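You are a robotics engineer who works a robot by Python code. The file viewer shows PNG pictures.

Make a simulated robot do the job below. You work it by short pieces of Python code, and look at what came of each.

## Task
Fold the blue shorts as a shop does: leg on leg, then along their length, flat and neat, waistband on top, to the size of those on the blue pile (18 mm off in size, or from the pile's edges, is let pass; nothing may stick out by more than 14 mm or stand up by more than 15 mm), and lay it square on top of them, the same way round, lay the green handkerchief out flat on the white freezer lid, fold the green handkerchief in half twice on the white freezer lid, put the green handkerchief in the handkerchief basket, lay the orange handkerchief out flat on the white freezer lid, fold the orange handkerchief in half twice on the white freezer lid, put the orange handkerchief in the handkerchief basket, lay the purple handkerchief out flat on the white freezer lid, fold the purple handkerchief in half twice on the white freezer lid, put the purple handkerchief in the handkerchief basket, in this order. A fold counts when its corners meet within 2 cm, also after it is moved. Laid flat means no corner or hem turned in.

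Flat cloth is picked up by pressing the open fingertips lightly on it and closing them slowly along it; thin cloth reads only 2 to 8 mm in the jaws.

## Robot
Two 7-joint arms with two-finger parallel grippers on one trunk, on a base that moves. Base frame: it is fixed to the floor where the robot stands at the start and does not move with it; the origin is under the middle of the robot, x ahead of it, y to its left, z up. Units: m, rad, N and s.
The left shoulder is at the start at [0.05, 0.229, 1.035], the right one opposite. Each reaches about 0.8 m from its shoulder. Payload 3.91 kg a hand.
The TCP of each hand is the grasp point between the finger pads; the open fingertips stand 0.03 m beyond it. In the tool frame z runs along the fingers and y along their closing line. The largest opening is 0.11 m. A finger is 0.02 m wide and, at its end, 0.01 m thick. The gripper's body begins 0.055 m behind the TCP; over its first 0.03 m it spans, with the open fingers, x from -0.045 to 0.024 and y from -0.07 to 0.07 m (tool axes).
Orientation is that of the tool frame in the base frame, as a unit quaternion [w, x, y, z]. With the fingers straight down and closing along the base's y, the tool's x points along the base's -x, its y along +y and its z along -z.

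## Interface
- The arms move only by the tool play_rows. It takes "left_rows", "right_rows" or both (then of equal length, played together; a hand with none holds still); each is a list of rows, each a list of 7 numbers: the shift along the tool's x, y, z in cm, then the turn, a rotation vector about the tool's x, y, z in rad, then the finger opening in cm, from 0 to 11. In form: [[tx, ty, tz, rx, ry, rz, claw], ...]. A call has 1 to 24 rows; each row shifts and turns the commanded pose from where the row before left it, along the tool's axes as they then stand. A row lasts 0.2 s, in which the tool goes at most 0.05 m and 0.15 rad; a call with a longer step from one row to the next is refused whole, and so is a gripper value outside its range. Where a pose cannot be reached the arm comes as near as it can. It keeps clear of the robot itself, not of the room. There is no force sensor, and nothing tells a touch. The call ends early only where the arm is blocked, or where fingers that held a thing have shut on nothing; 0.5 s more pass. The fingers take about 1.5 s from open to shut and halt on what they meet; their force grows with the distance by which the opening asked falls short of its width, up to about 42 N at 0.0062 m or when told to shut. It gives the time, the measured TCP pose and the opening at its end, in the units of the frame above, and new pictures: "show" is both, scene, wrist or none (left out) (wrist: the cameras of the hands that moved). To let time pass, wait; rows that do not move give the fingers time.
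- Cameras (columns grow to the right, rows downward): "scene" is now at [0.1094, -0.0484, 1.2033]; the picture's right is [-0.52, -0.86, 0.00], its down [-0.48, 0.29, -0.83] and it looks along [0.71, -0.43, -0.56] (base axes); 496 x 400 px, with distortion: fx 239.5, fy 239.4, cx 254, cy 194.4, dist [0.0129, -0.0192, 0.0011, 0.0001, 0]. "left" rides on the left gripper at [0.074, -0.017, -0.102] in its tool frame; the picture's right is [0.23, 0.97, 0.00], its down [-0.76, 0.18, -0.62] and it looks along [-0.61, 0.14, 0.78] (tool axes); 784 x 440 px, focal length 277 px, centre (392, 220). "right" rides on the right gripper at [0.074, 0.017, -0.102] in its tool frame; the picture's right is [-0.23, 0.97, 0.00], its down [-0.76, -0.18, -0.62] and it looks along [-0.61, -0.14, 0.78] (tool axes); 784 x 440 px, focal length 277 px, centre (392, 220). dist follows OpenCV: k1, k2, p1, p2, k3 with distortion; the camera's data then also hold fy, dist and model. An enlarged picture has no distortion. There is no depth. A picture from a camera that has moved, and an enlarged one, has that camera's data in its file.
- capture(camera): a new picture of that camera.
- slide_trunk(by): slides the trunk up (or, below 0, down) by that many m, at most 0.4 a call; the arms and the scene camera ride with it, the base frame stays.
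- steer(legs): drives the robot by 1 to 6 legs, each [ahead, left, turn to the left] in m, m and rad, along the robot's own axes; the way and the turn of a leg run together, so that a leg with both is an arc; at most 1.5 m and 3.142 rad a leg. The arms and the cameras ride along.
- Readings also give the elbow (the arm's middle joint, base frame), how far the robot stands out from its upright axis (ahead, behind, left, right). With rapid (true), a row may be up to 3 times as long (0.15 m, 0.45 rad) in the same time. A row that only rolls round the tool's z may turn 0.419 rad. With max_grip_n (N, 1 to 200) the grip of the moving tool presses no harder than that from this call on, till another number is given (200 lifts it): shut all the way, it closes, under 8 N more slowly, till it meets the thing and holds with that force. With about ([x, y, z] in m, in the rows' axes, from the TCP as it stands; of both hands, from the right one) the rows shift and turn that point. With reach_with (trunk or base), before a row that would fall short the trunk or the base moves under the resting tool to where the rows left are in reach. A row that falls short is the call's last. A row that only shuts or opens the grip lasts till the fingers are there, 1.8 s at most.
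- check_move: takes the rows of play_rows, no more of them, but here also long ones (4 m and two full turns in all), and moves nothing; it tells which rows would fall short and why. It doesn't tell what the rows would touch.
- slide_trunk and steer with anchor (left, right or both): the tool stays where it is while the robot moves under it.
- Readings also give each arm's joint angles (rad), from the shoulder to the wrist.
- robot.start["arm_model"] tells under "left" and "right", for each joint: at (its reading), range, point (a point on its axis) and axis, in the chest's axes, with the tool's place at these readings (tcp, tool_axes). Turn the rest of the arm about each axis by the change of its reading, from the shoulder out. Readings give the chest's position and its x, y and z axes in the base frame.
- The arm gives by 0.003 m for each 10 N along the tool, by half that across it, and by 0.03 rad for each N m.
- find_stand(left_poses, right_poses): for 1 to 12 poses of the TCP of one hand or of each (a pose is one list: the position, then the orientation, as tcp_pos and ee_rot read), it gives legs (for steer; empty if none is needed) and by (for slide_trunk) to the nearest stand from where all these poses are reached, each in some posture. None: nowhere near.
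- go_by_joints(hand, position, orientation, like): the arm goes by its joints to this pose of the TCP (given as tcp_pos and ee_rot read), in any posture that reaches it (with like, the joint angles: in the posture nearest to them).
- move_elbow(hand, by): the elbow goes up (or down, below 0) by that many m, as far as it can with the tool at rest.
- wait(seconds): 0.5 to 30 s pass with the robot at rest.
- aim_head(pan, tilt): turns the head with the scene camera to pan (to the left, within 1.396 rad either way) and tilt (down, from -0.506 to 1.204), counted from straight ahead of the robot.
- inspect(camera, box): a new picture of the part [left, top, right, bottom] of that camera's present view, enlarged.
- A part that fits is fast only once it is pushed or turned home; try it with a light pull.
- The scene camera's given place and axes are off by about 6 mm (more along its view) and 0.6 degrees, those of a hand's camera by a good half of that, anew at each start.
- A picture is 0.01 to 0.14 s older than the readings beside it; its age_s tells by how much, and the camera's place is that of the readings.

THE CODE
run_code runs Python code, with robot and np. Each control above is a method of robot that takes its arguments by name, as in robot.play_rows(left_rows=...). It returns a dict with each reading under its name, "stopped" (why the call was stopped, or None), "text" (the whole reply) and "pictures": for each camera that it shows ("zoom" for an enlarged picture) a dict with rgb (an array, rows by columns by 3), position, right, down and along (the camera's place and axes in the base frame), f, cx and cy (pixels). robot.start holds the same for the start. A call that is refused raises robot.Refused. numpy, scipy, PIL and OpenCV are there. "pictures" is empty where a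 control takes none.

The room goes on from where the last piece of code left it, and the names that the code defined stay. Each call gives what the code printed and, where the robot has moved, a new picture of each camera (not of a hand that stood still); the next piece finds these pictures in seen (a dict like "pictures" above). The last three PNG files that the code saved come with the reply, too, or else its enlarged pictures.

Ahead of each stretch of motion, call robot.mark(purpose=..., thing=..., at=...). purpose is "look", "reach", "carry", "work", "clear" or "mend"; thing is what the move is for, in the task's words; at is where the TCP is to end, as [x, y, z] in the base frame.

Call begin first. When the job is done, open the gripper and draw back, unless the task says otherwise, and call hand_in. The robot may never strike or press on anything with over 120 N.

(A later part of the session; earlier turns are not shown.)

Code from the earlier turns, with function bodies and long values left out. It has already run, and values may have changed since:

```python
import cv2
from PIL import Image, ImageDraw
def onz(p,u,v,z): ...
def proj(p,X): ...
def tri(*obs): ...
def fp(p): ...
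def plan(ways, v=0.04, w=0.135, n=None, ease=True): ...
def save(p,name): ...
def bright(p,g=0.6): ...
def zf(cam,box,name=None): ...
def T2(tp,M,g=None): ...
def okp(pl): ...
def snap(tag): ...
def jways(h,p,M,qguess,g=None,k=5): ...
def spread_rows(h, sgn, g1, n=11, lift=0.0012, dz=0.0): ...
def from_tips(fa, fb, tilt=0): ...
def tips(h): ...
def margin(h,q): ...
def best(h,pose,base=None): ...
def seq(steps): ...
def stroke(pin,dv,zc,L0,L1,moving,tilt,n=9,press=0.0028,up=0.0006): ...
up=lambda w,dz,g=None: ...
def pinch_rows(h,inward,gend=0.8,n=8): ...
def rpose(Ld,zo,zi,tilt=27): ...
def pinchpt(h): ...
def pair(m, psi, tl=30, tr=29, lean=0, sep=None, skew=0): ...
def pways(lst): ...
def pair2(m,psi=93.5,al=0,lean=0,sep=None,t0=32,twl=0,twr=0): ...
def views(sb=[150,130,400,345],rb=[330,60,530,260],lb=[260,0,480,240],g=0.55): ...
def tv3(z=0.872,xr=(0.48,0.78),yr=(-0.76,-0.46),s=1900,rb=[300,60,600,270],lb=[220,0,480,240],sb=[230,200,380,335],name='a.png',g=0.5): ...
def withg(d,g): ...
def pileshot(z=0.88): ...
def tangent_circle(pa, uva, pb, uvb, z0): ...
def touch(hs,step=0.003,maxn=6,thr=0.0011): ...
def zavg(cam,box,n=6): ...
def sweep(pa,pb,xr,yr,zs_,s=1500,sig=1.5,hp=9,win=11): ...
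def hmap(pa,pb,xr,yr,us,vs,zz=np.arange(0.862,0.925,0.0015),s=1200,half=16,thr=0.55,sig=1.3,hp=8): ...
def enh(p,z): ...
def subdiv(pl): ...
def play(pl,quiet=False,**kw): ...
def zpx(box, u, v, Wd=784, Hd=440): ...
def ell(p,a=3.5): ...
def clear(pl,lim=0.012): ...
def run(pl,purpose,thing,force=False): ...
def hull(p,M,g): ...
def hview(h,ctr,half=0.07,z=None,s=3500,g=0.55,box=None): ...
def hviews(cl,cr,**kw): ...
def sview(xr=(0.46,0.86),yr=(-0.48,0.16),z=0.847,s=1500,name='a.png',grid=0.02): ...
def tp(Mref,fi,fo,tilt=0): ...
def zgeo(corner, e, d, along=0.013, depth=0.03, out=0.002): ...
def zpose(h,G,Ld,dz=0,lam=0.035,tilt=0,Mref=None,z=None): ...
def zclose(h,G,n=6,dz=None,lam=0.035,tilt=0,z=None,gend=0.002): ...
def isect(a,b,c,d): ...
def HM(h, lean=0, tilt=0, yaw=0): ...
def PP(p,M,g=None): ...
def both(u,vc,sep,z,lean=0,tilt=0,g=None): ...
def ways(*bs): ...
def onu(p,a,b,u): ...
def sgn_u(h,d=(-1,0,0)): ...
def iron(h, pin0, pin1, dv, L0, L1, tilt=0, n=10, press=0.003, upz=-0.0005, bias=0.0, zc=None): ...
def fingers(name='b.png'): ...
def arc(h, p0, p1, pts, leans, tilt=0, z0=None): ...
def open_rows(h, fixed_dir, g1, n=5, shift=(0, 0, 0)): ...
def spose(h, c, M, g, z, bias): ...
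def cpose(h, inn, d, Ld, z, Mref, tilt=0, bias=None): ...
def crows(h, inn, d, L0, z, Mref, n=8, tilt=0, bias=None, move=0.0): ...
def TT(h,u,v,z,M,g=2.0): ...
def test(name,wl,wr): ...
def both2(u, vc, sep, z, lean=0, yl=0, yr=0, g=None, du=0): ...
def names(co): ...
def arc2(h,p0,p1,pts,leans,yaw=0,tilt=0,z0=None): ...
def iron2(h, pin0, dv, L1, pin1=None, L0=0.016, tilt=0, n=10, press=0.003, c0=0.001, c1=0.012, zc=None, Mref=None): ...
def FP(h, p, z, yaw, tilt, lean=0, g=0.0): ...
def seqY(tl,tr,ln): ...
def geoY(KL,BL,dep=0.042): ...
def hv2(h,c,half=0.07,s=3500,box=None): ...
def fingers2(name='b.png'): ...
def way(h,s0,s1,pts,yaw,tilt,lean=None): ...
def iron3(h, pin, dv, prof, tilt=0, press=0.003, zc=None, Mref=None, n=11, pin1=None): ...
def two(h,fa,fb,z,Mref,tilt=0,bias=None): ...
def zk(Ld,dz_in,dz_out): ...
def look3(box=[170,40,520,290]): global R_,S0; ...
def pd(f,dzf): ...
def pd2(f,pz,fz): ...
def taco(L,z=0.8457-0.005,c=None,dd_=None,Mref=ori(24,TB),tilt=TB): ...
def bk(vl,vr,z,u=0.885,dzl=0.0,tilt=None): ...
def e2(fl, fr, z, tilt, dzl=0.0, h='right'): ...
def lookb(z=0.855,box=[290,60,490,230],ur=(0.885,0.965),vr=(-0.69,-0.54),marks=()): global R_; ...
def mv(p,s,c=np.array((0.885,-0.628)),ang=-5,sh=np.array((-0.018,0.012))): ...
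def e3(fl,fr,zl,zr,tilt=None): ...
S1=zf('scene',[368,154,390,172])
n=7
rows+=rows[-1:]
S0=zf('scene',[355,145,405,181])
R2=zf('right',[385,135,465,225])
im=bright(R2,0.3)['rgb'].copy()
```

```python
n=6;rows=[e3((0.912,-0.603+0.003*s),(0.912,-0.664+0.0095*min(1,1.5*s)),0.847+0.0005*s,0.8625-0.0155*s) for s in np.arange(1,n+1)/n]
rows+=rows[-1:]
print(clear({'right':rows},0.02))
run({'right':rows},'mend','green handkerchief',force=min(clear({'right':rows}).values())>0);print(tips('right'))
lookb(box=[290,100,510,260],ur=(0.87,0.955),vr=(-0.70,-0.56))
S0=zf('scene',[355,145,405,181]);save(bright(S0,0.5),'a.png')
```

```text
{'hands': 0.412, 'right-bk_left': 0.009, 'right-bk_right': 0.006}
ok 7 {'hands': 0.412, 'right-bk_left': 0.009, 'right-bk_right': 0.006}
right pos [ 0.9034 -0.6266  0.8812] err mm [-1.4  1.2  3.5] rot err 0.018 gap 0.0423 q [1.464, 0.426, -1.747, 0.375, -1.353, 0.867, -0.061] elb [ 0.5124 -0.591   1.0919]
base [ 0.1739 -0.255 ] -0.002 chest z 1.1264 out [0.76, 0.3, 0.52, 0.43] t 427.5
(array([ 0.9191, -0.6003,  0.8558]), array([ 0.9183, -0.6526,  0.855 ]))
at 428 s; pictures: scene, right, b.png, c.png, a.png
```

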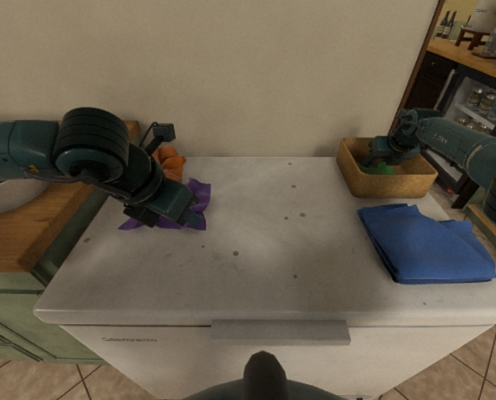

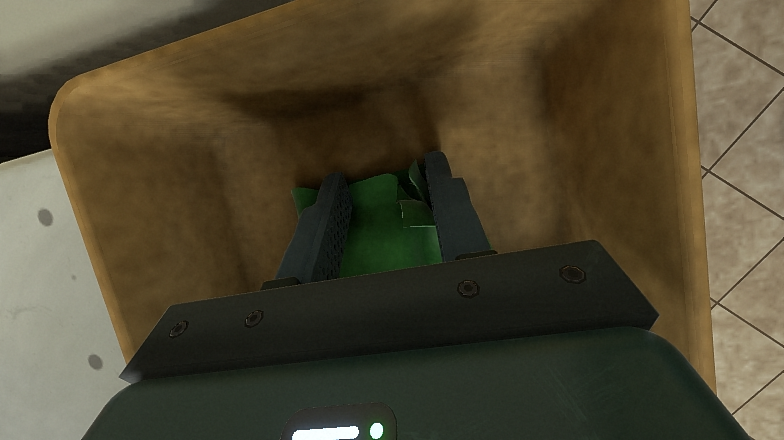

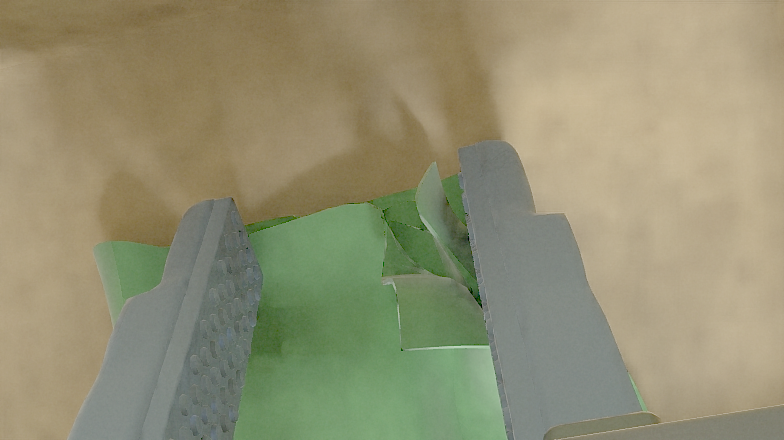

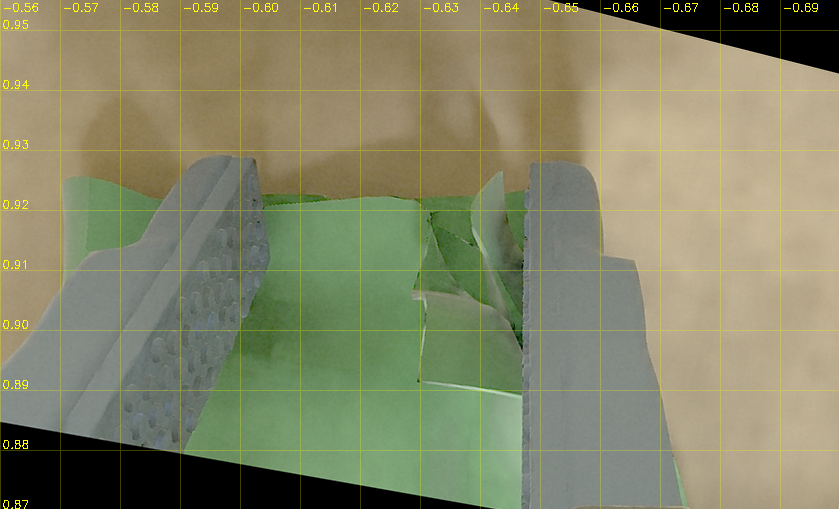

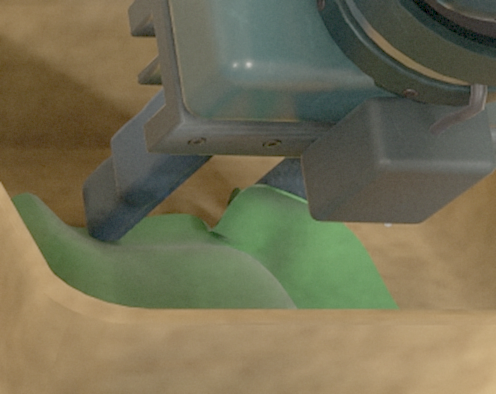

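```python
rows=[e3((0.912,-0.600+0.016*s),(0.912,-0.6545),0.8483,0.8468) for s in (0.1,0.35,0.6,0.85,1,1)]
run({'right':rows},'mend','green handkerchief',force=min(clear({'right':rows}).values())>0);print(tips('right'))
lookb(box=[280,100,510,260],ur=(0.87,0.955),vr=(-0.69,-0.55))
S0=zf('scene',[355,145,405,181]);save(bright(S0,0.5),'a.png')
```

```text
ok 6 {'hands': 0.441, 'right-bk_right': 0.005}
right pos [ 0.9036 -0.6189  0.8805] err mm [-1.2  1.3  2.5] rot err 0.013 gap 0.058 q [1.464, 0.424, -1.749, 0.391, -1.356, 0.869, -0.045] elb [ 0.5131 -0.5897  1.092 ]
base [ 0.1739 -0.255 ] -0.002 chest z 1.1264 out [0.76, 0.3, 0.52, 0.42] t 429.5
(array([ 0.9191, -0.5844,  0.8554]), array([ 0.9184, -0.6524,  0.8538]))
at 429 s; pictures: scene, right, b.png, c.png, a.png
```

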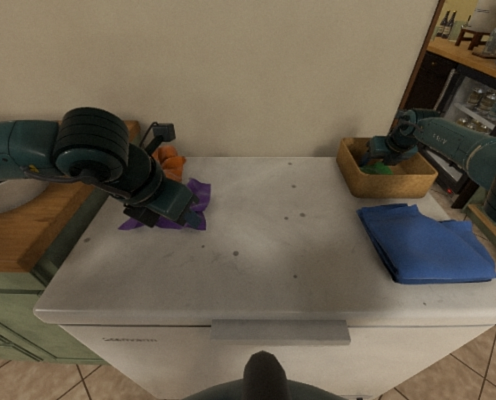

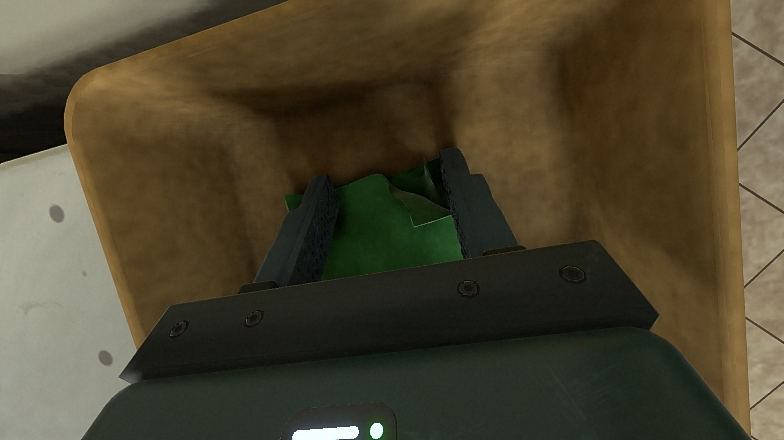

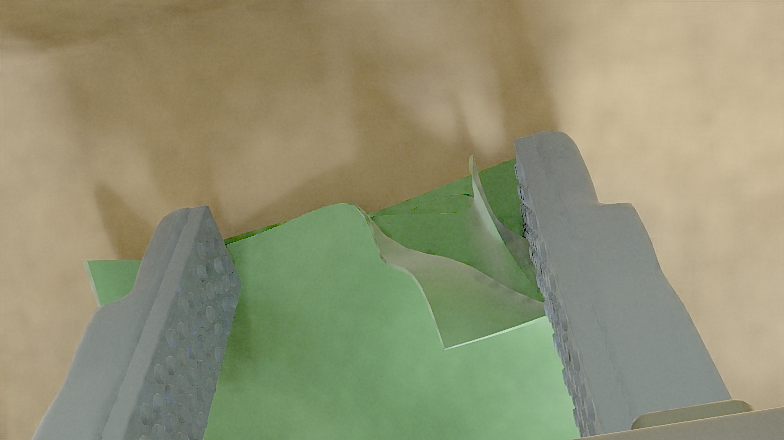

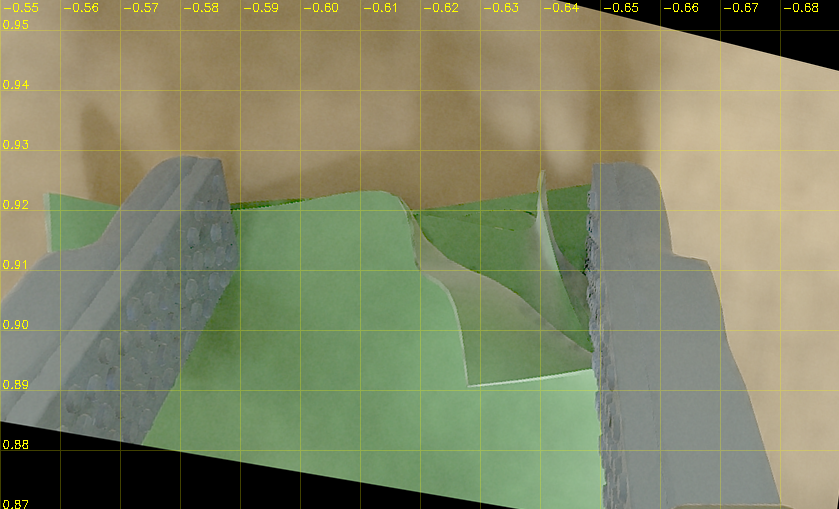

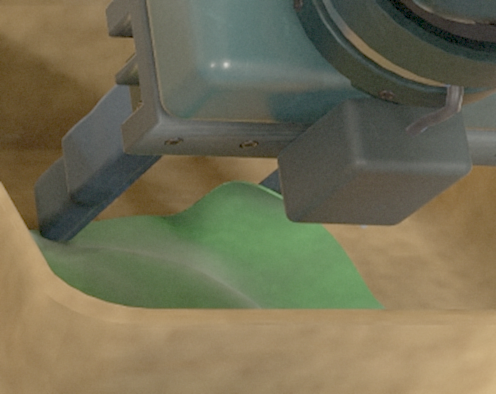

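```python
rows=[e3((0.912,-0.584),(0.912,-0.6545),0.8475,0.850),e3((0.912,-0.584),(0.912,-0.657),0.8475,0.853)]+[e3((0.912,-0.584),(0.912,v),0.8475,0.853) for v in (-0.666,-0.675,-0.684,-0.686,-0.686)]
run({'right':rows},'mend','green handkerchief',force=min(clear({'right':rows}).values())>0);print(tips('right'))
lookb(box=[280,90,520,260],ur=(0.87,0.955),vr=(-0.69,-0.55))
S0=zf('scene',[355,145,405,181]);save(bright(S0,0.5),'a.png')
```

```text
ok 7 {'hands': 0.425, 'right-bk_left': 0.01, 'right-bk_right': 0.002}
right pos [ 0.9036 -0.6306  0.8829] err mm [-1.2  2.9  2.2] rot err 0.013 gap 0.0905 q [1.475, 0.415, -1.78, 0.375, -1.393, 0.873, -0.04] elb [ 0.5139 -0.5886  1.0939]
base [ 0.1739 -0.255 ] -0.002 chest z 1.1264 out [0.76, 0.3, 0.52, 0.44] t 430.9
(array([ 0.9192, -0.5817,  0.8548]), array([ 0.918 , -0.6821,  0.8591]))
at 431 s; pictures: scene, right, b.png, c.png, a.png
```

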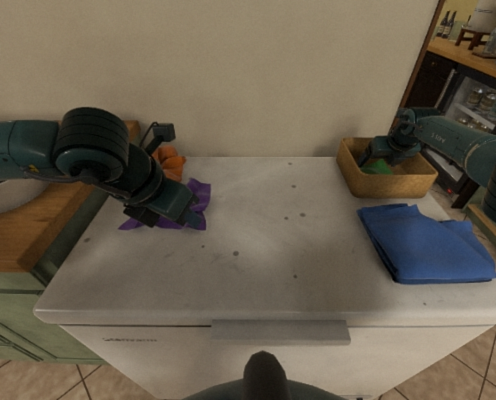

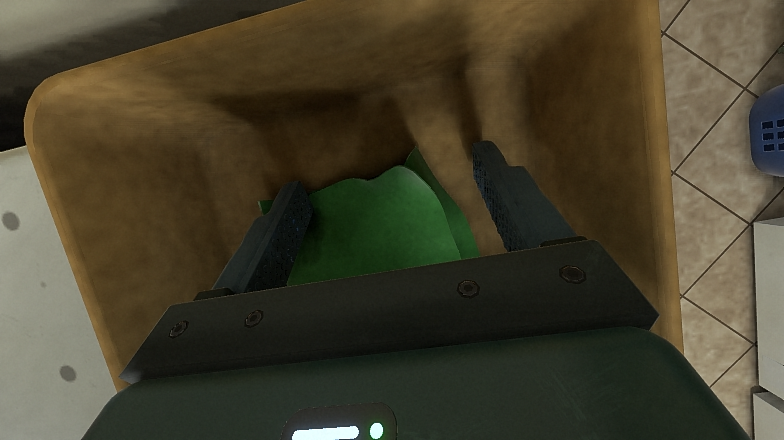

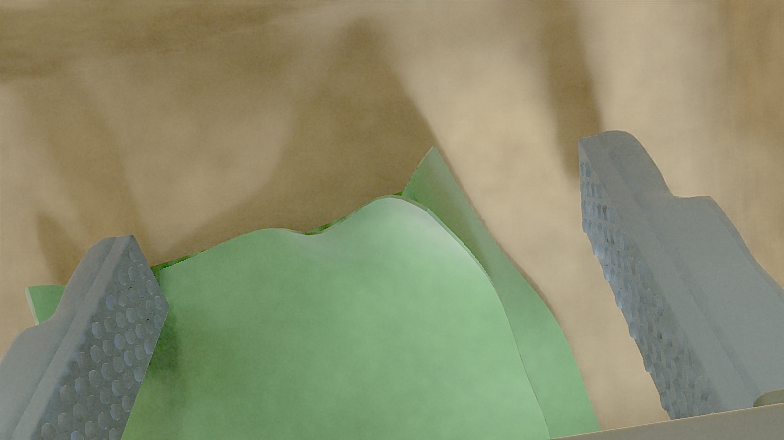

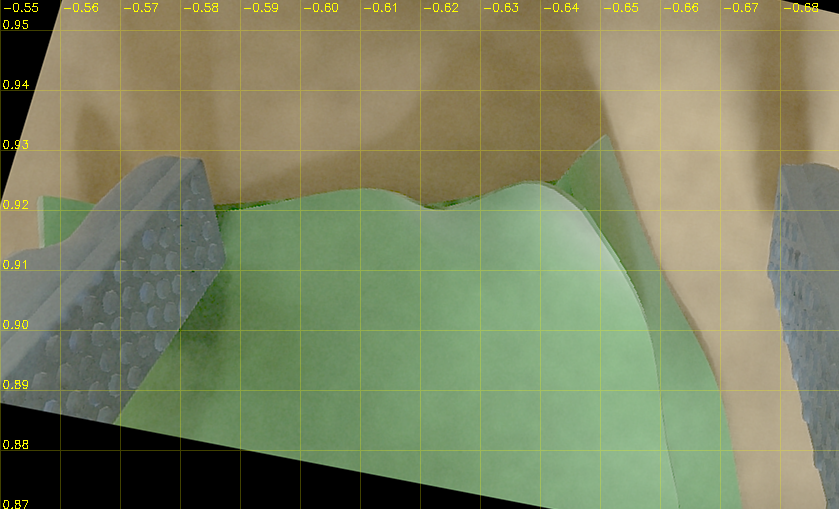

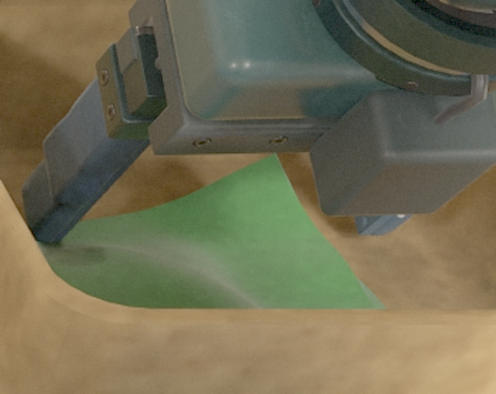

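```python
pl=plan({'right':[e3((0.912,-0.582),(0.912,-0.684),0.868,0.872),e3((0.908,-0.583),(0.908,-0.668),0.890,0.892),e3((0.903,-0.586),(0.903,-0.625),0.888,0.888)]},v=0.012,w=0.08)
run(pl,'mend','green handkerchief',force=min(clear(pl).values())>0)
lookb(box=[280,70,520,260],ur=(0.85,0.955),vr=(-0.69,-0.55))
S0=zf('scene',[355,145,405,181]);save(bright(S0,0.5),'a.png')
```

```text
ok 6 {'hands': 0.418, 'right-bk_right': 0.004}
right pos [ 0.8937 -0.6042  0.9177] err mm [-2.1  1.5 -0.8] rot err 0.011 gap 0.0287 q [1.574, 0.532, -1.819, 0.675, -1.452, 0.899, 0.164] elb [ 0.5011 -0.6215  1.123 ]
base [ 0.1739 -0.255 ] -0.002 chest z 1.1265 out [0.75, 0.3, 0.52, 0.43] t 432.7
at 433 s; pictures: scene, right, b.png, c.png, a.png
```

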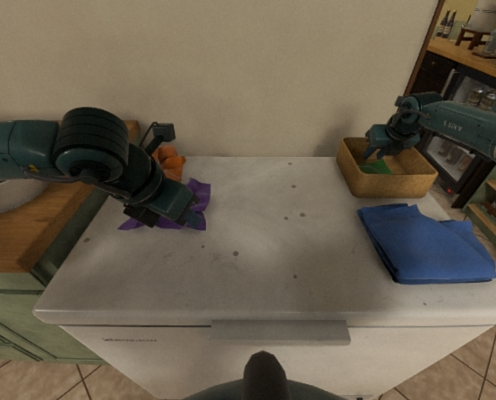

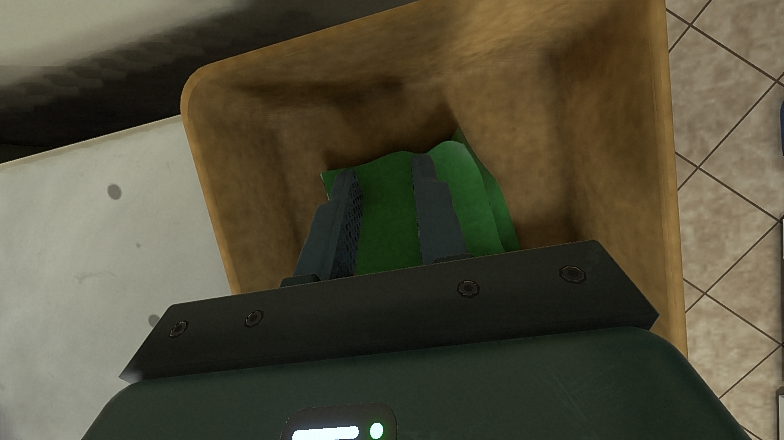

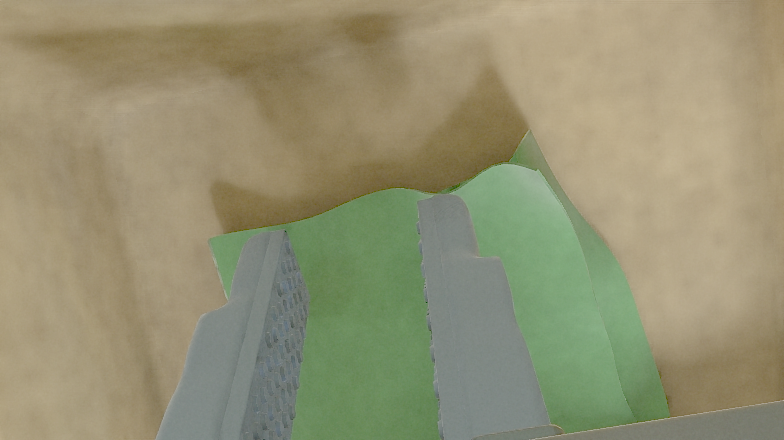

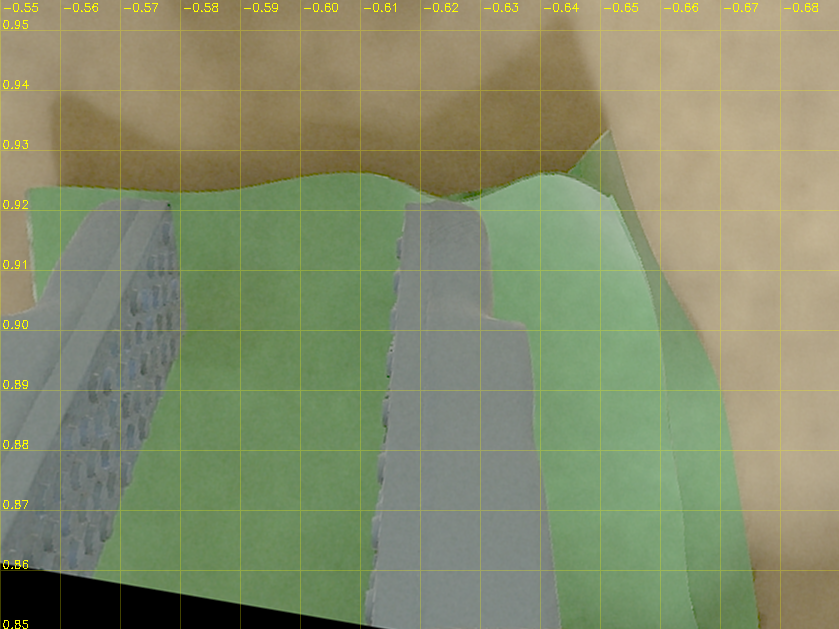

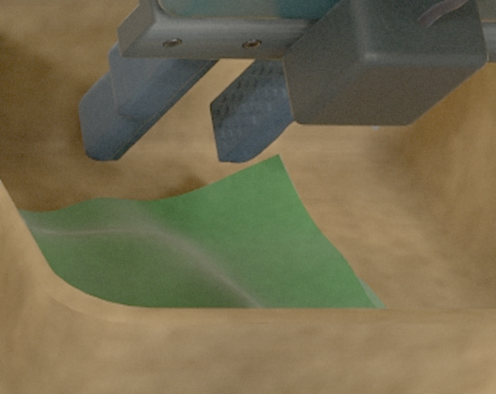

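```python
pin=(0.911,-0.588)
pl=seq([({'right':[e3(pin,(0.911,-0.626),0.866,0.867),e3(pin,(0.911,-0.626),0.8472,0.8488)]},dict(v=0.01,w=0.08)),
 ({'right':[e3(pin,(0.911+0.003*s,-0.626-0.030*s),0.8472,0.8488) for s in (0.2,0.4,0.6,0.8,1,1)]},dict(raw=True))])
run(pl,'mend','green handkerchief',force=min(clear(pl).values())>0);print(tips('right'))
lookb(box=[280,90,520,260],ur=(0.87,0.955),vr=(-0.69,-0.55))
S0=zf('scene',[355,145,405,181]);save(bright(S0,0.5),'a.png')
```

```text
ok 11 {'hands': 0.419, 'right-bk_left': -0.001, 'right-bk_right': 0.011}
NOT RUN
(array([ 0.9089, -0.5848,  0.8919]), array([ 0.9087, -0.6235,  0.8916]))
at 433 s; pictures: scene, b.png, c.png, a.png
```

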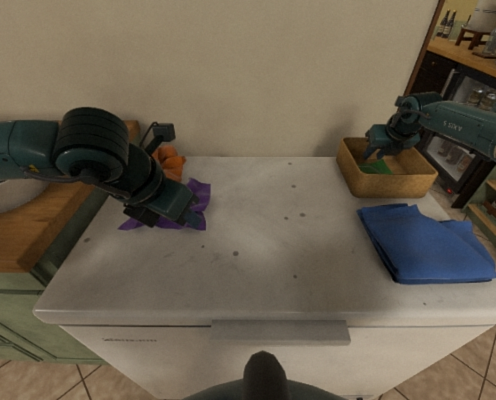

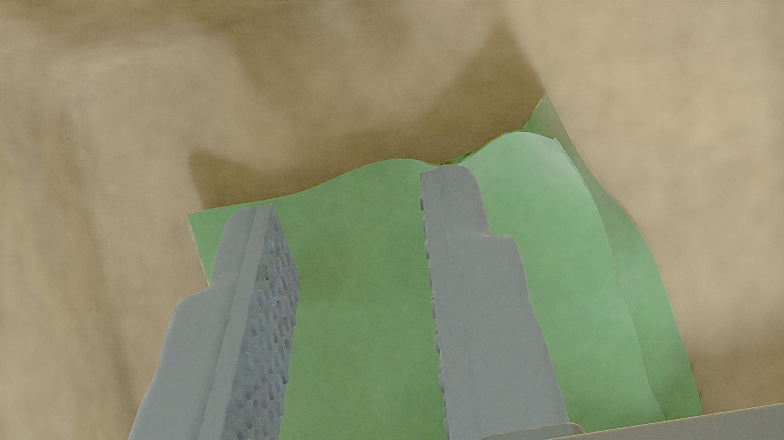

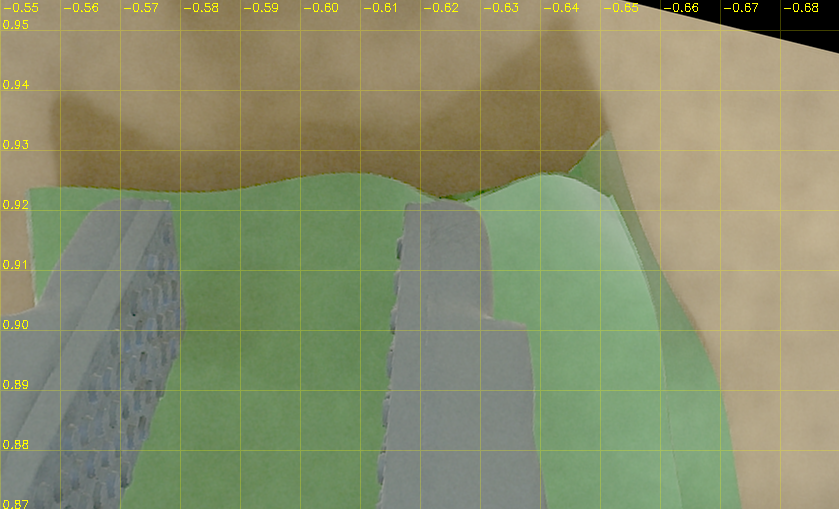

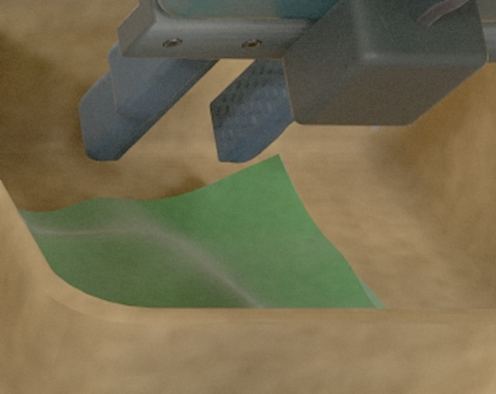

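```python
pin=(0.911,-0.597)
pl=seq([({'right':[e3(pin,(0.911,-0.628),0.866,0.867),e3(pin,(0.911,-0.628),0.8472,0.8486)]},dict(v=0.01,w=0.08)),
 ({'right':[e3(pin,(0.911+0.002*s,-0.628-0.028*s),0.8472,0.8486) for s in (0.2,0.4,0.6,0.8,1,1)]},dict(raw=True))])
run(pl,'mend','green handkerchief',force=min(clear(pl).values())>0);print(tips('right'))
lookb(box=[280,90,520,260],ur=(0.87,0.955),vr=(-0.69,-0.55))
S0=zf('scene',[355,145,405,181]);save(bright(S0,0.5),'a.png')
```

```text
ok 11 {'hands': 0.421, 'right-bk_left': 0.004, 'right-bk_right': 0.007}
right pos [ 0.9035 -0.6242  0.8818] err mm [-1.2  2.1  3.4] rot err 0.019 gap 0.0499 q [1.464, 0.417, -1.738, 0.37, -1.372, 0.876, -0.093] elb [ 0.5139 -0.5886  1.0919]
base [ 0.1739 -0.2551] -0.003 chest z 1.1264 out [0.76, 0.3, 0.52, 0.42] t 435.8
(array([ 0.9181, -0.5942,  0.8556]), array([ 0.9192, -0.6541,  0.8562]))
at 436 s; pictures: scene, right, b.png, c.png, a.png
```

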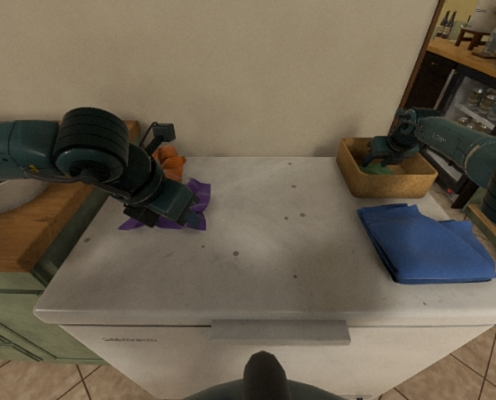

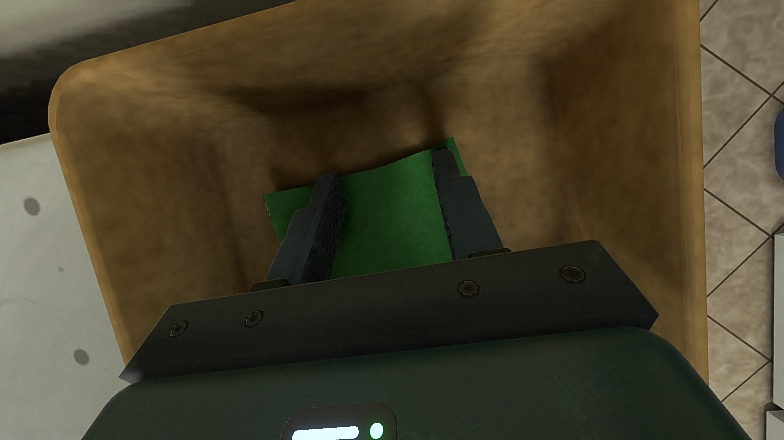

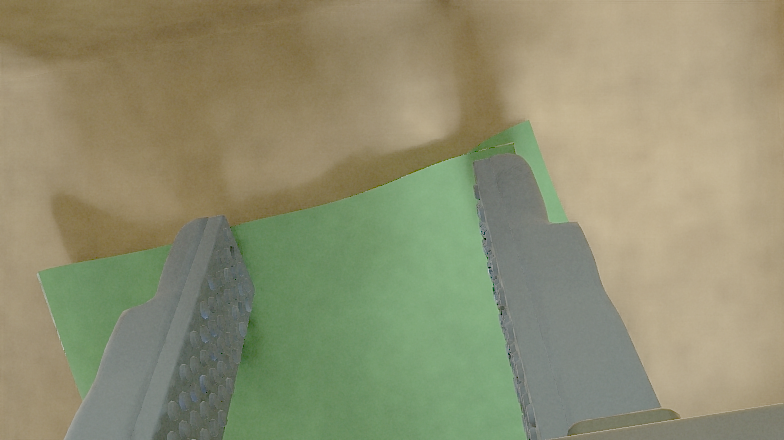

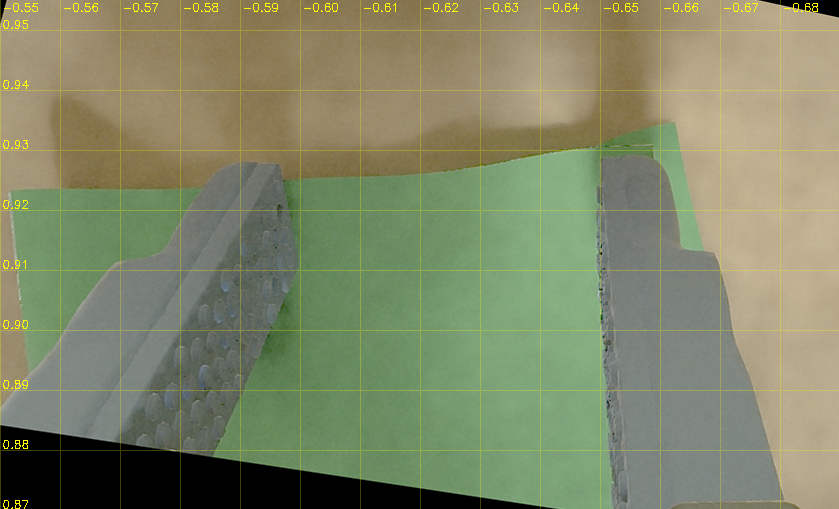

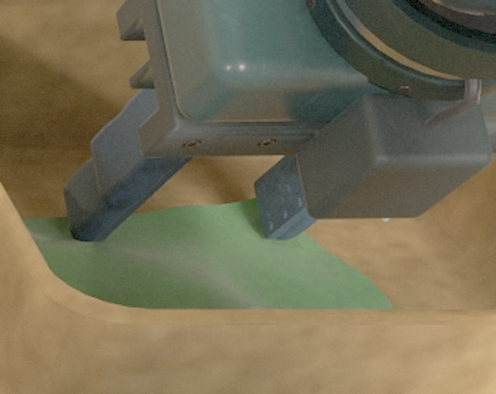

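```python
pl=plan({'right':[e3((0.911,-0.595),(0.912,-0.655),0.866,0.866),e3((0.885,-0.59),(0.885,-0.655),0.915,0.915,tilt=24),e3((0.835,-0.575),(0.835,-0.665),0.955,0.955,tilt=16)]},v=0.02,w=0.08)
run(pl,'clear','green handkerchief',force=min(clear(pl).values())>0)
lookb(z=0.853,box=[290,30,510,240],ur=(0.78,0.96),vr=(-0.70,-0.53))
S0=zf('scene',[335,115,445,205]);save(bright(S0,0.5),'a.png')
```

```text
ok 7 {'hands': 0.401, 'right-bk_right': 0.009}
right pos [ 0.8332 -0.6187  0.9861] err mm [-2.2  1.6 -0.2] rot err 0.017 gap 0.0803 q [1.775, 0.63, -1.89, 0.827, -1.363, 1.262, 0.187] elb [ 0.4818 -0.6482  1.173 ]
base [ 0.1739 -0.255 ] -0.002 chest z 1.1265 out [0.72, 0.3, 0.52, 0.46] t 437.7
at 438 s; pictures: scene, right, b.png, c.png, a.png
```

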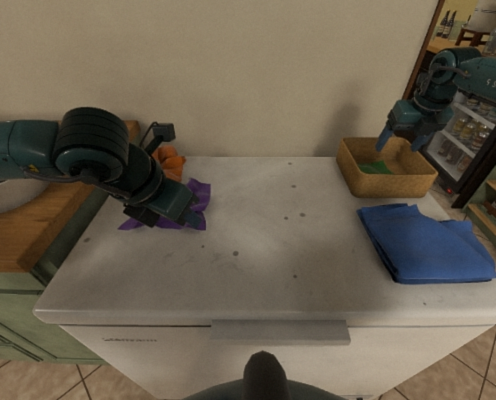

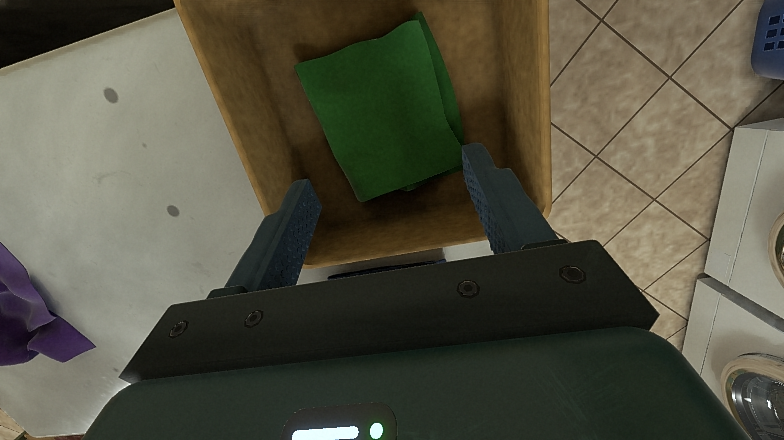

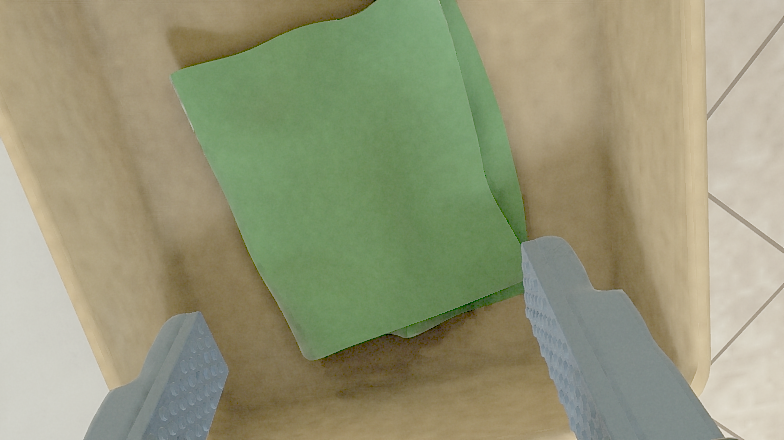

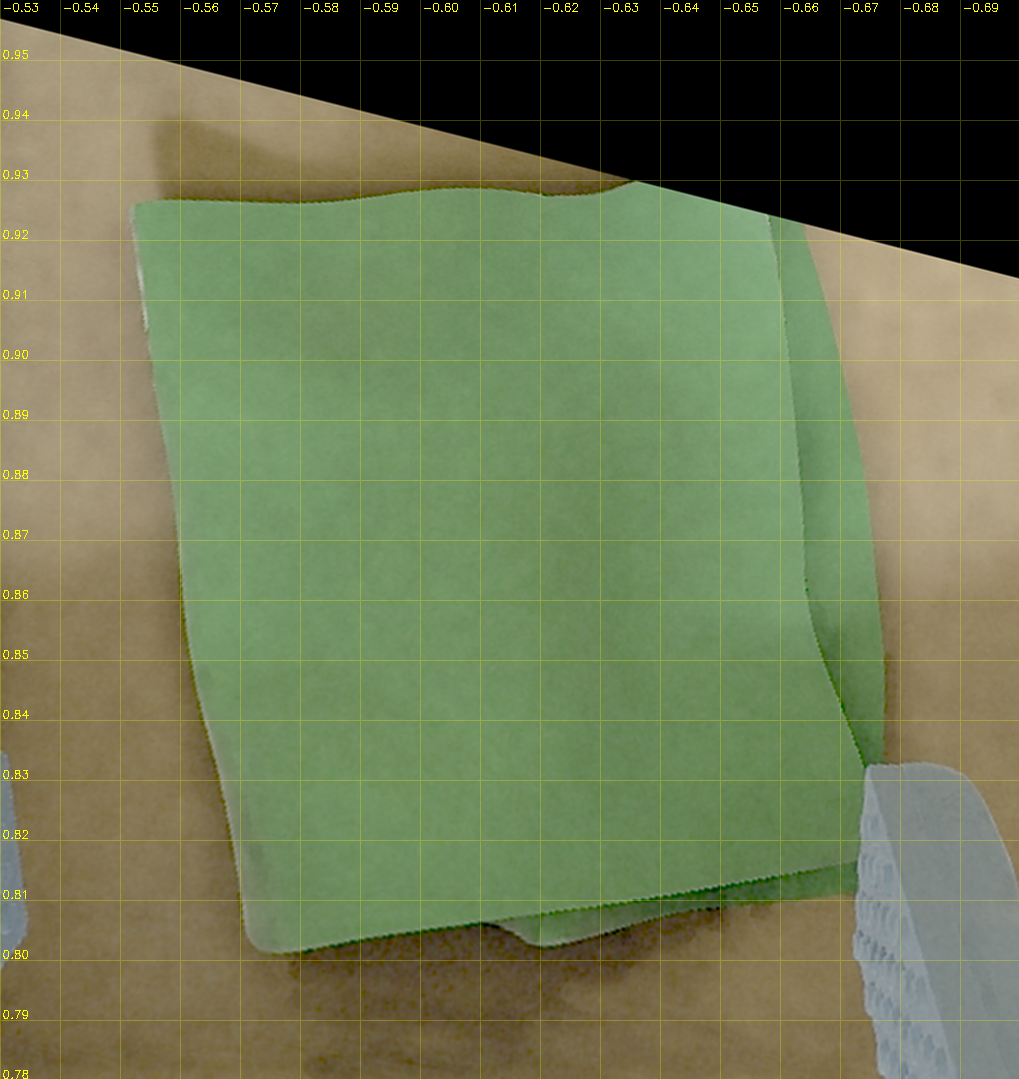

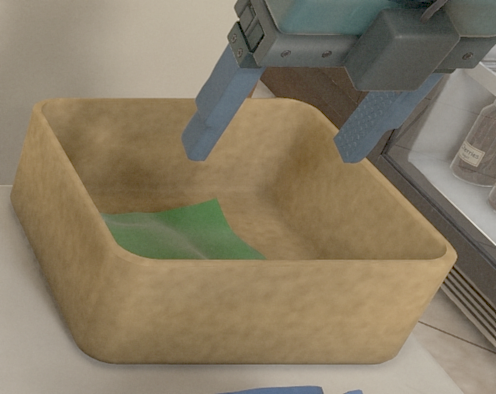

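```python
R2=zf('right',[370,0,470,75]);save(bright(R2,0.33),'b.png')
S1=zf('scene',[368,152,396,174]);save(bright(S1,0.42),'a.png')
```

```text
at 438 s; pictures: b.png, a.png
```

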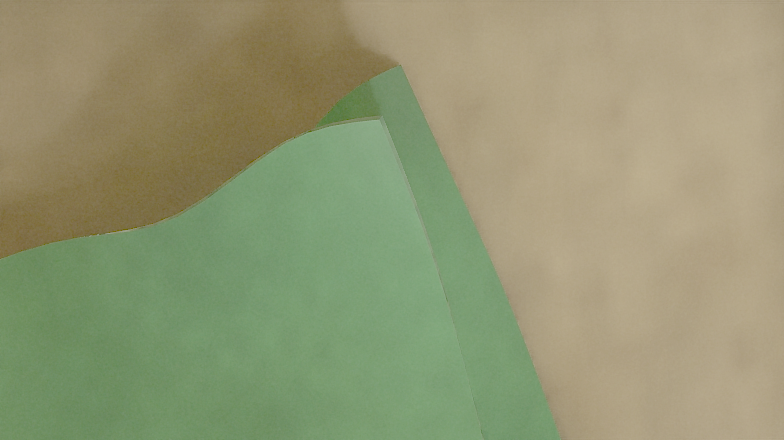

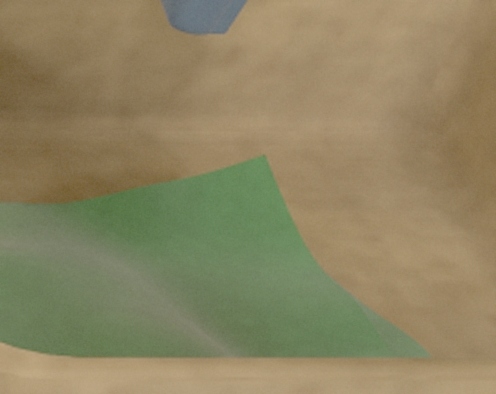

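```python
print(tri((R2,382,118),(S1,265,155)),onz(R2,401,66,0.852))
```

```text
(array([ 0.9265, -0.6561,  0.8706]), [0.0013, 0.0013]) [ 0.9361 -0.6597  0.852 ]
at 438 s; pictures: none, as the robot has not moved
```

```python
TK=34;pin=(0.916,-0.598)
pl=seq([({'right':[e3((0.885,-0.59),(0.885,-0.64),0.905,0.905,tilt=26),e3(pin,(0.918,-0.630),0.868,0.868),e3(pin,(0.918,-0.630),0.8465,0.8470)]},dict(v=0.018,w=0.08)),
 ({'right':[e3(pin,p,0.8465,z) for p,z in [((0.9195,-0.637),0.847),((0.921,-0.643),0.8468),((0.922,-0.648),0.8464),((0.922,-0.648),0.8464),((0.922,-0.648),0.8464),((0.9225,-0.653),0.8468),((0.923,-0.658),0.847),((0.923,-0.658),0.847)]]},dict(raw=True))])
run(pl,'mend','green handkerchief',force=min(clear(pl).values())>-0.001);print(tips('right'))
lookb(box=[280,90,520,260],ur=(0.87,0.955),vr=(-0.69,-0.55))
```

```text
ok 16 {'hands': 0.404, 'right-bk_left': 0.011, 'right-bk_right': -0.0}
right pos [ 0.9097 -0.6272  0.8806] err mm [-0.6  1.8  3.9] rot err 0.018 gap 0.0505 q [1.443, 0.449, -1.71, 0.382, -1.292, 0.799, -0.244] elb [ 0.5097 -0.5974  1.087 ]
base [ 0.1739 -0.255 ] -0.002 chest z 1.1262 out [0.77, 0.3, 0.52, 0.44] t 440.9
(array([ 0.9235, -0.5954,  0.856 ]), array([ 0.9298, -0.6555,  0.8559]))
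at 441 s; pictures: scene, right, b.png, c.png
```

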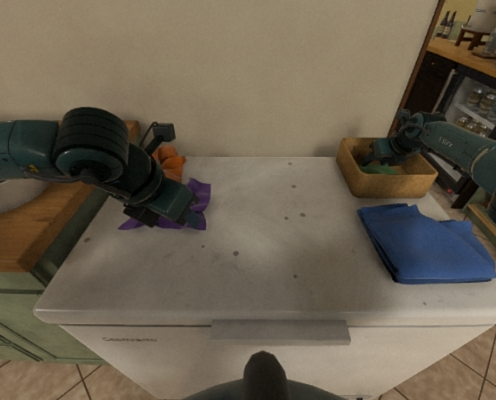

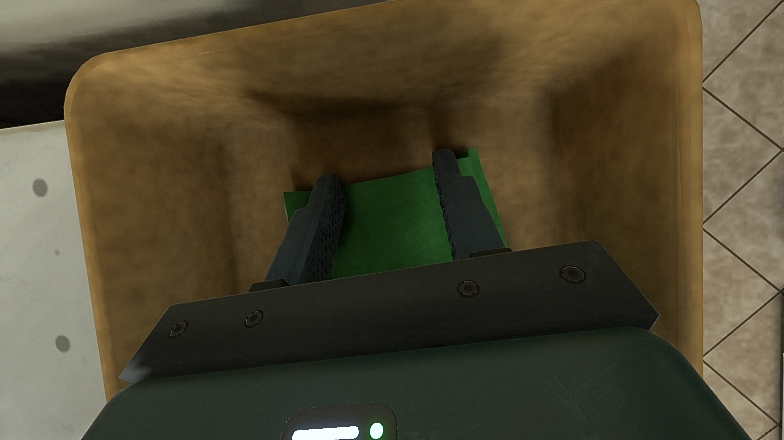

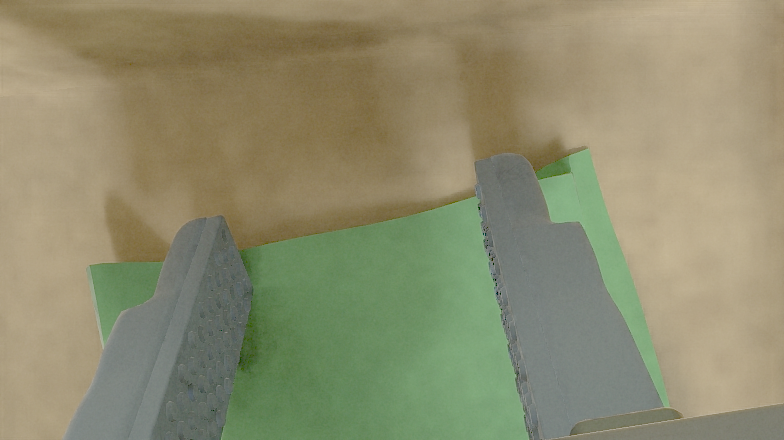

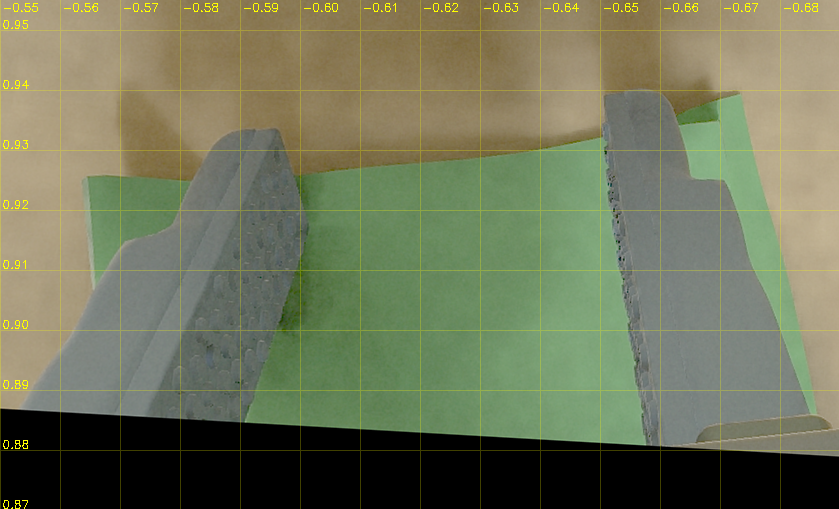

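```python
pl=plan({'right':[e3((0.915,-0.596),(0.921,-0.655),0.866,0.866),e3((0.895,-0.585),(0.895,-0.645),0.915,0.915,tilt=24),e3((0.85,-0.58),(0.85,-0.635),0.95,0.95,tilt=16)]},v=0.02,w=0.08)
run(pl,'clear','green handkerchief',force=min(clear(pl).values())>-0.001)
lookb(z=0.853,box=[280,10,520,240],ur=(0.78,0.96),vr=(-0.71,-0.54))
R2=zf('right',[400,20,500,95]);save(bright(R2,0.33),'b.png')
S1=zf('scene',[370,152,398,174]);save(bright(S1,0.42),'a.png')
```

```text
ok 7 {'hands': 0.397, 'right-bk_right': 0.002}
right pos [ 0.8487 -0.6067  0.9805] err mm [-1.7  1.1 -0.8] rot err 0.017 gap 0.0464 q [1.726, 0.552, -1.838, 0.705, -1.379, 1.272, 0.152] elb [ 0.4953 -0.6267  1.1639]
base [ 0.1739 -0.255 ] -0.002 chest z 1.1264 out [0.74, 0.3, 0.52, 0.44] t 442.9
at 443 s; pictures: scene, right, c.png, b.png, a.png
```

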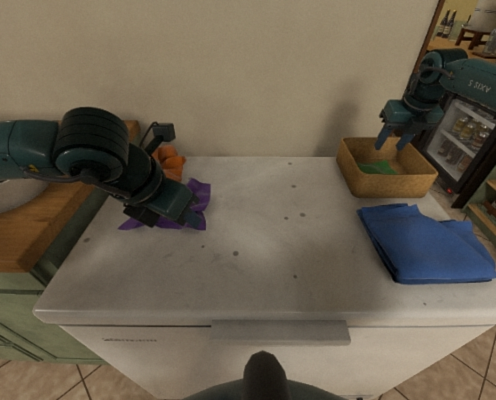

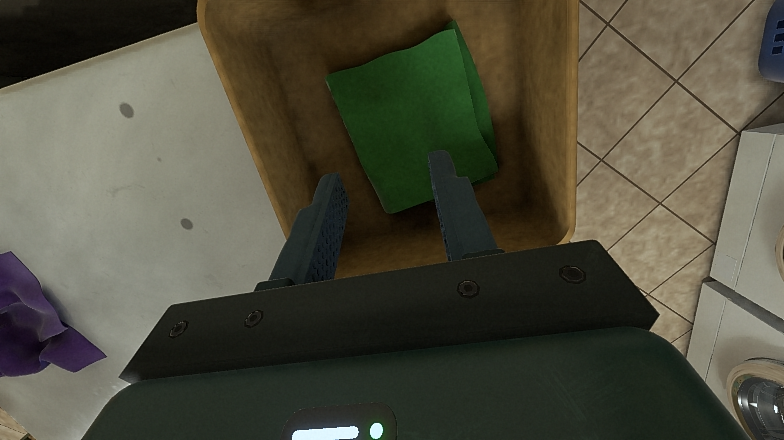

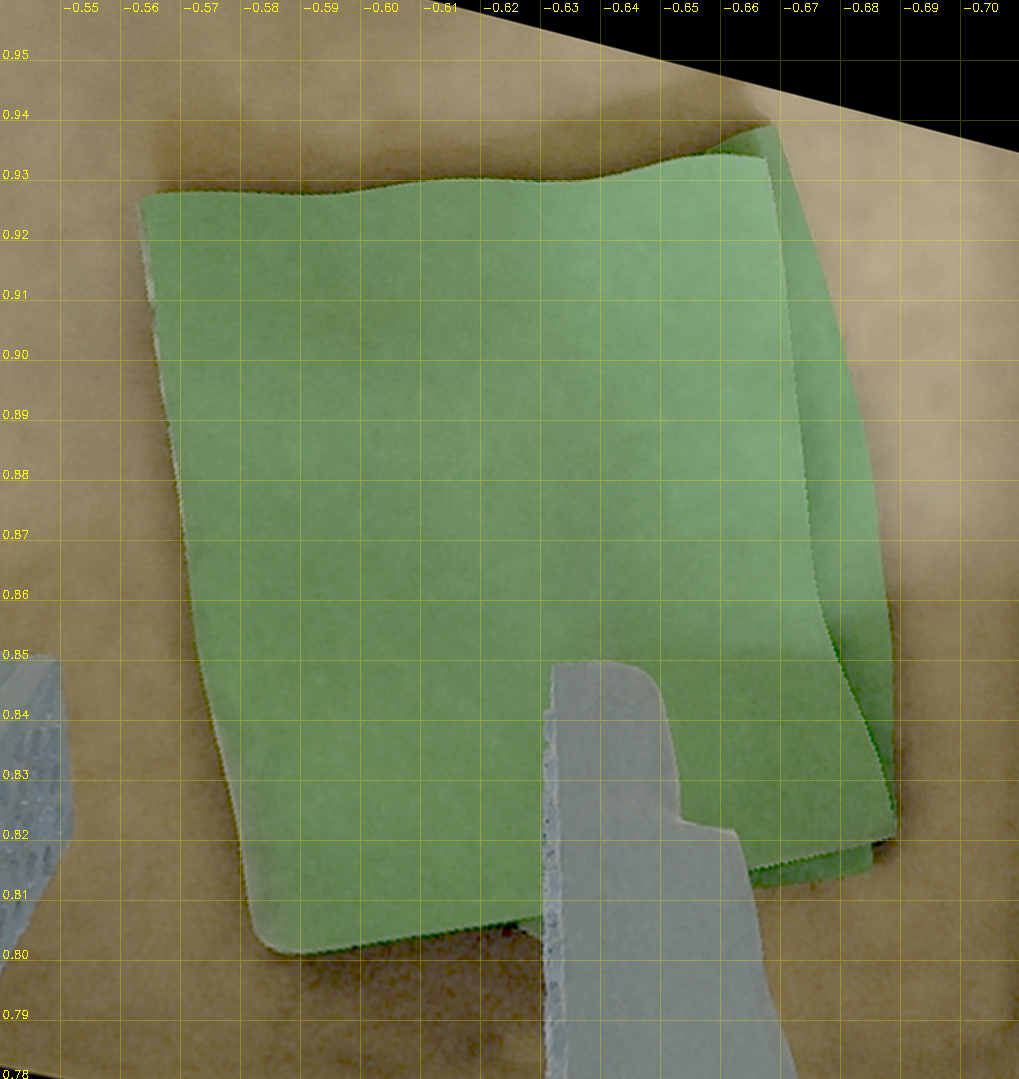

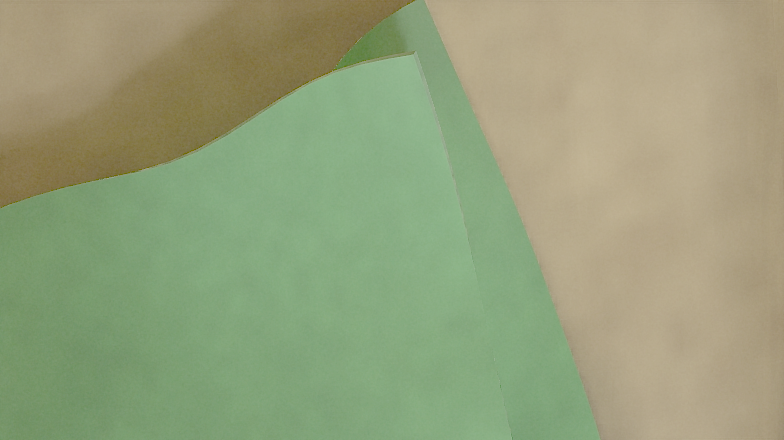

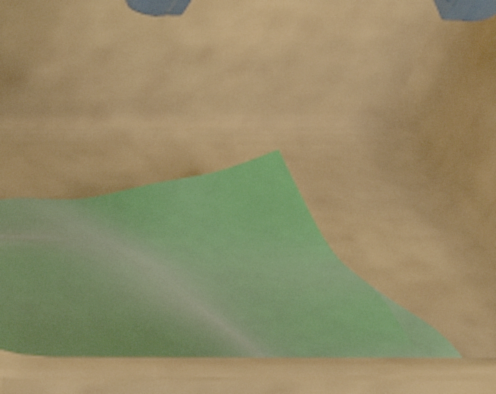

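```python
c1,_=tri((R2,416,53),(S1,279,150));print(c1,_);c2=onz(R2,425,-2,0.852);print(c2,np.linalg.norm(c1-c2))
R2b=zf('right',[410,5,490,65]);save(bright(R2b,0.33),'b.png')
```

```text
[ 0.9298 -0.6665  0.8697] [0.0017, 0.0017]
[ 0.9391 -0.6698  0.852 ] 0.020290996312255973
at 443 s; pictures: b.png
```

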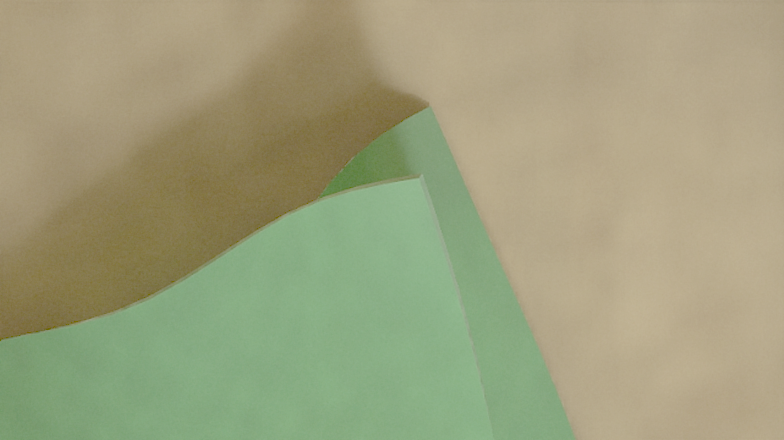

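```python
last=robot.wait(seconds=6)
R2c=zf('right',[410,5,490,65]);S2=zf('scene',[370,152,398,174])
Image.fromarray(np.hstack([bright(S1,0.42)['rgb'],bright(S2,0.42)['rgb']])).save('a.png');save(bright(R2c,0.33),'b.png')
```

```text
at 449 s; pictures: scene, a.png, b.png
```

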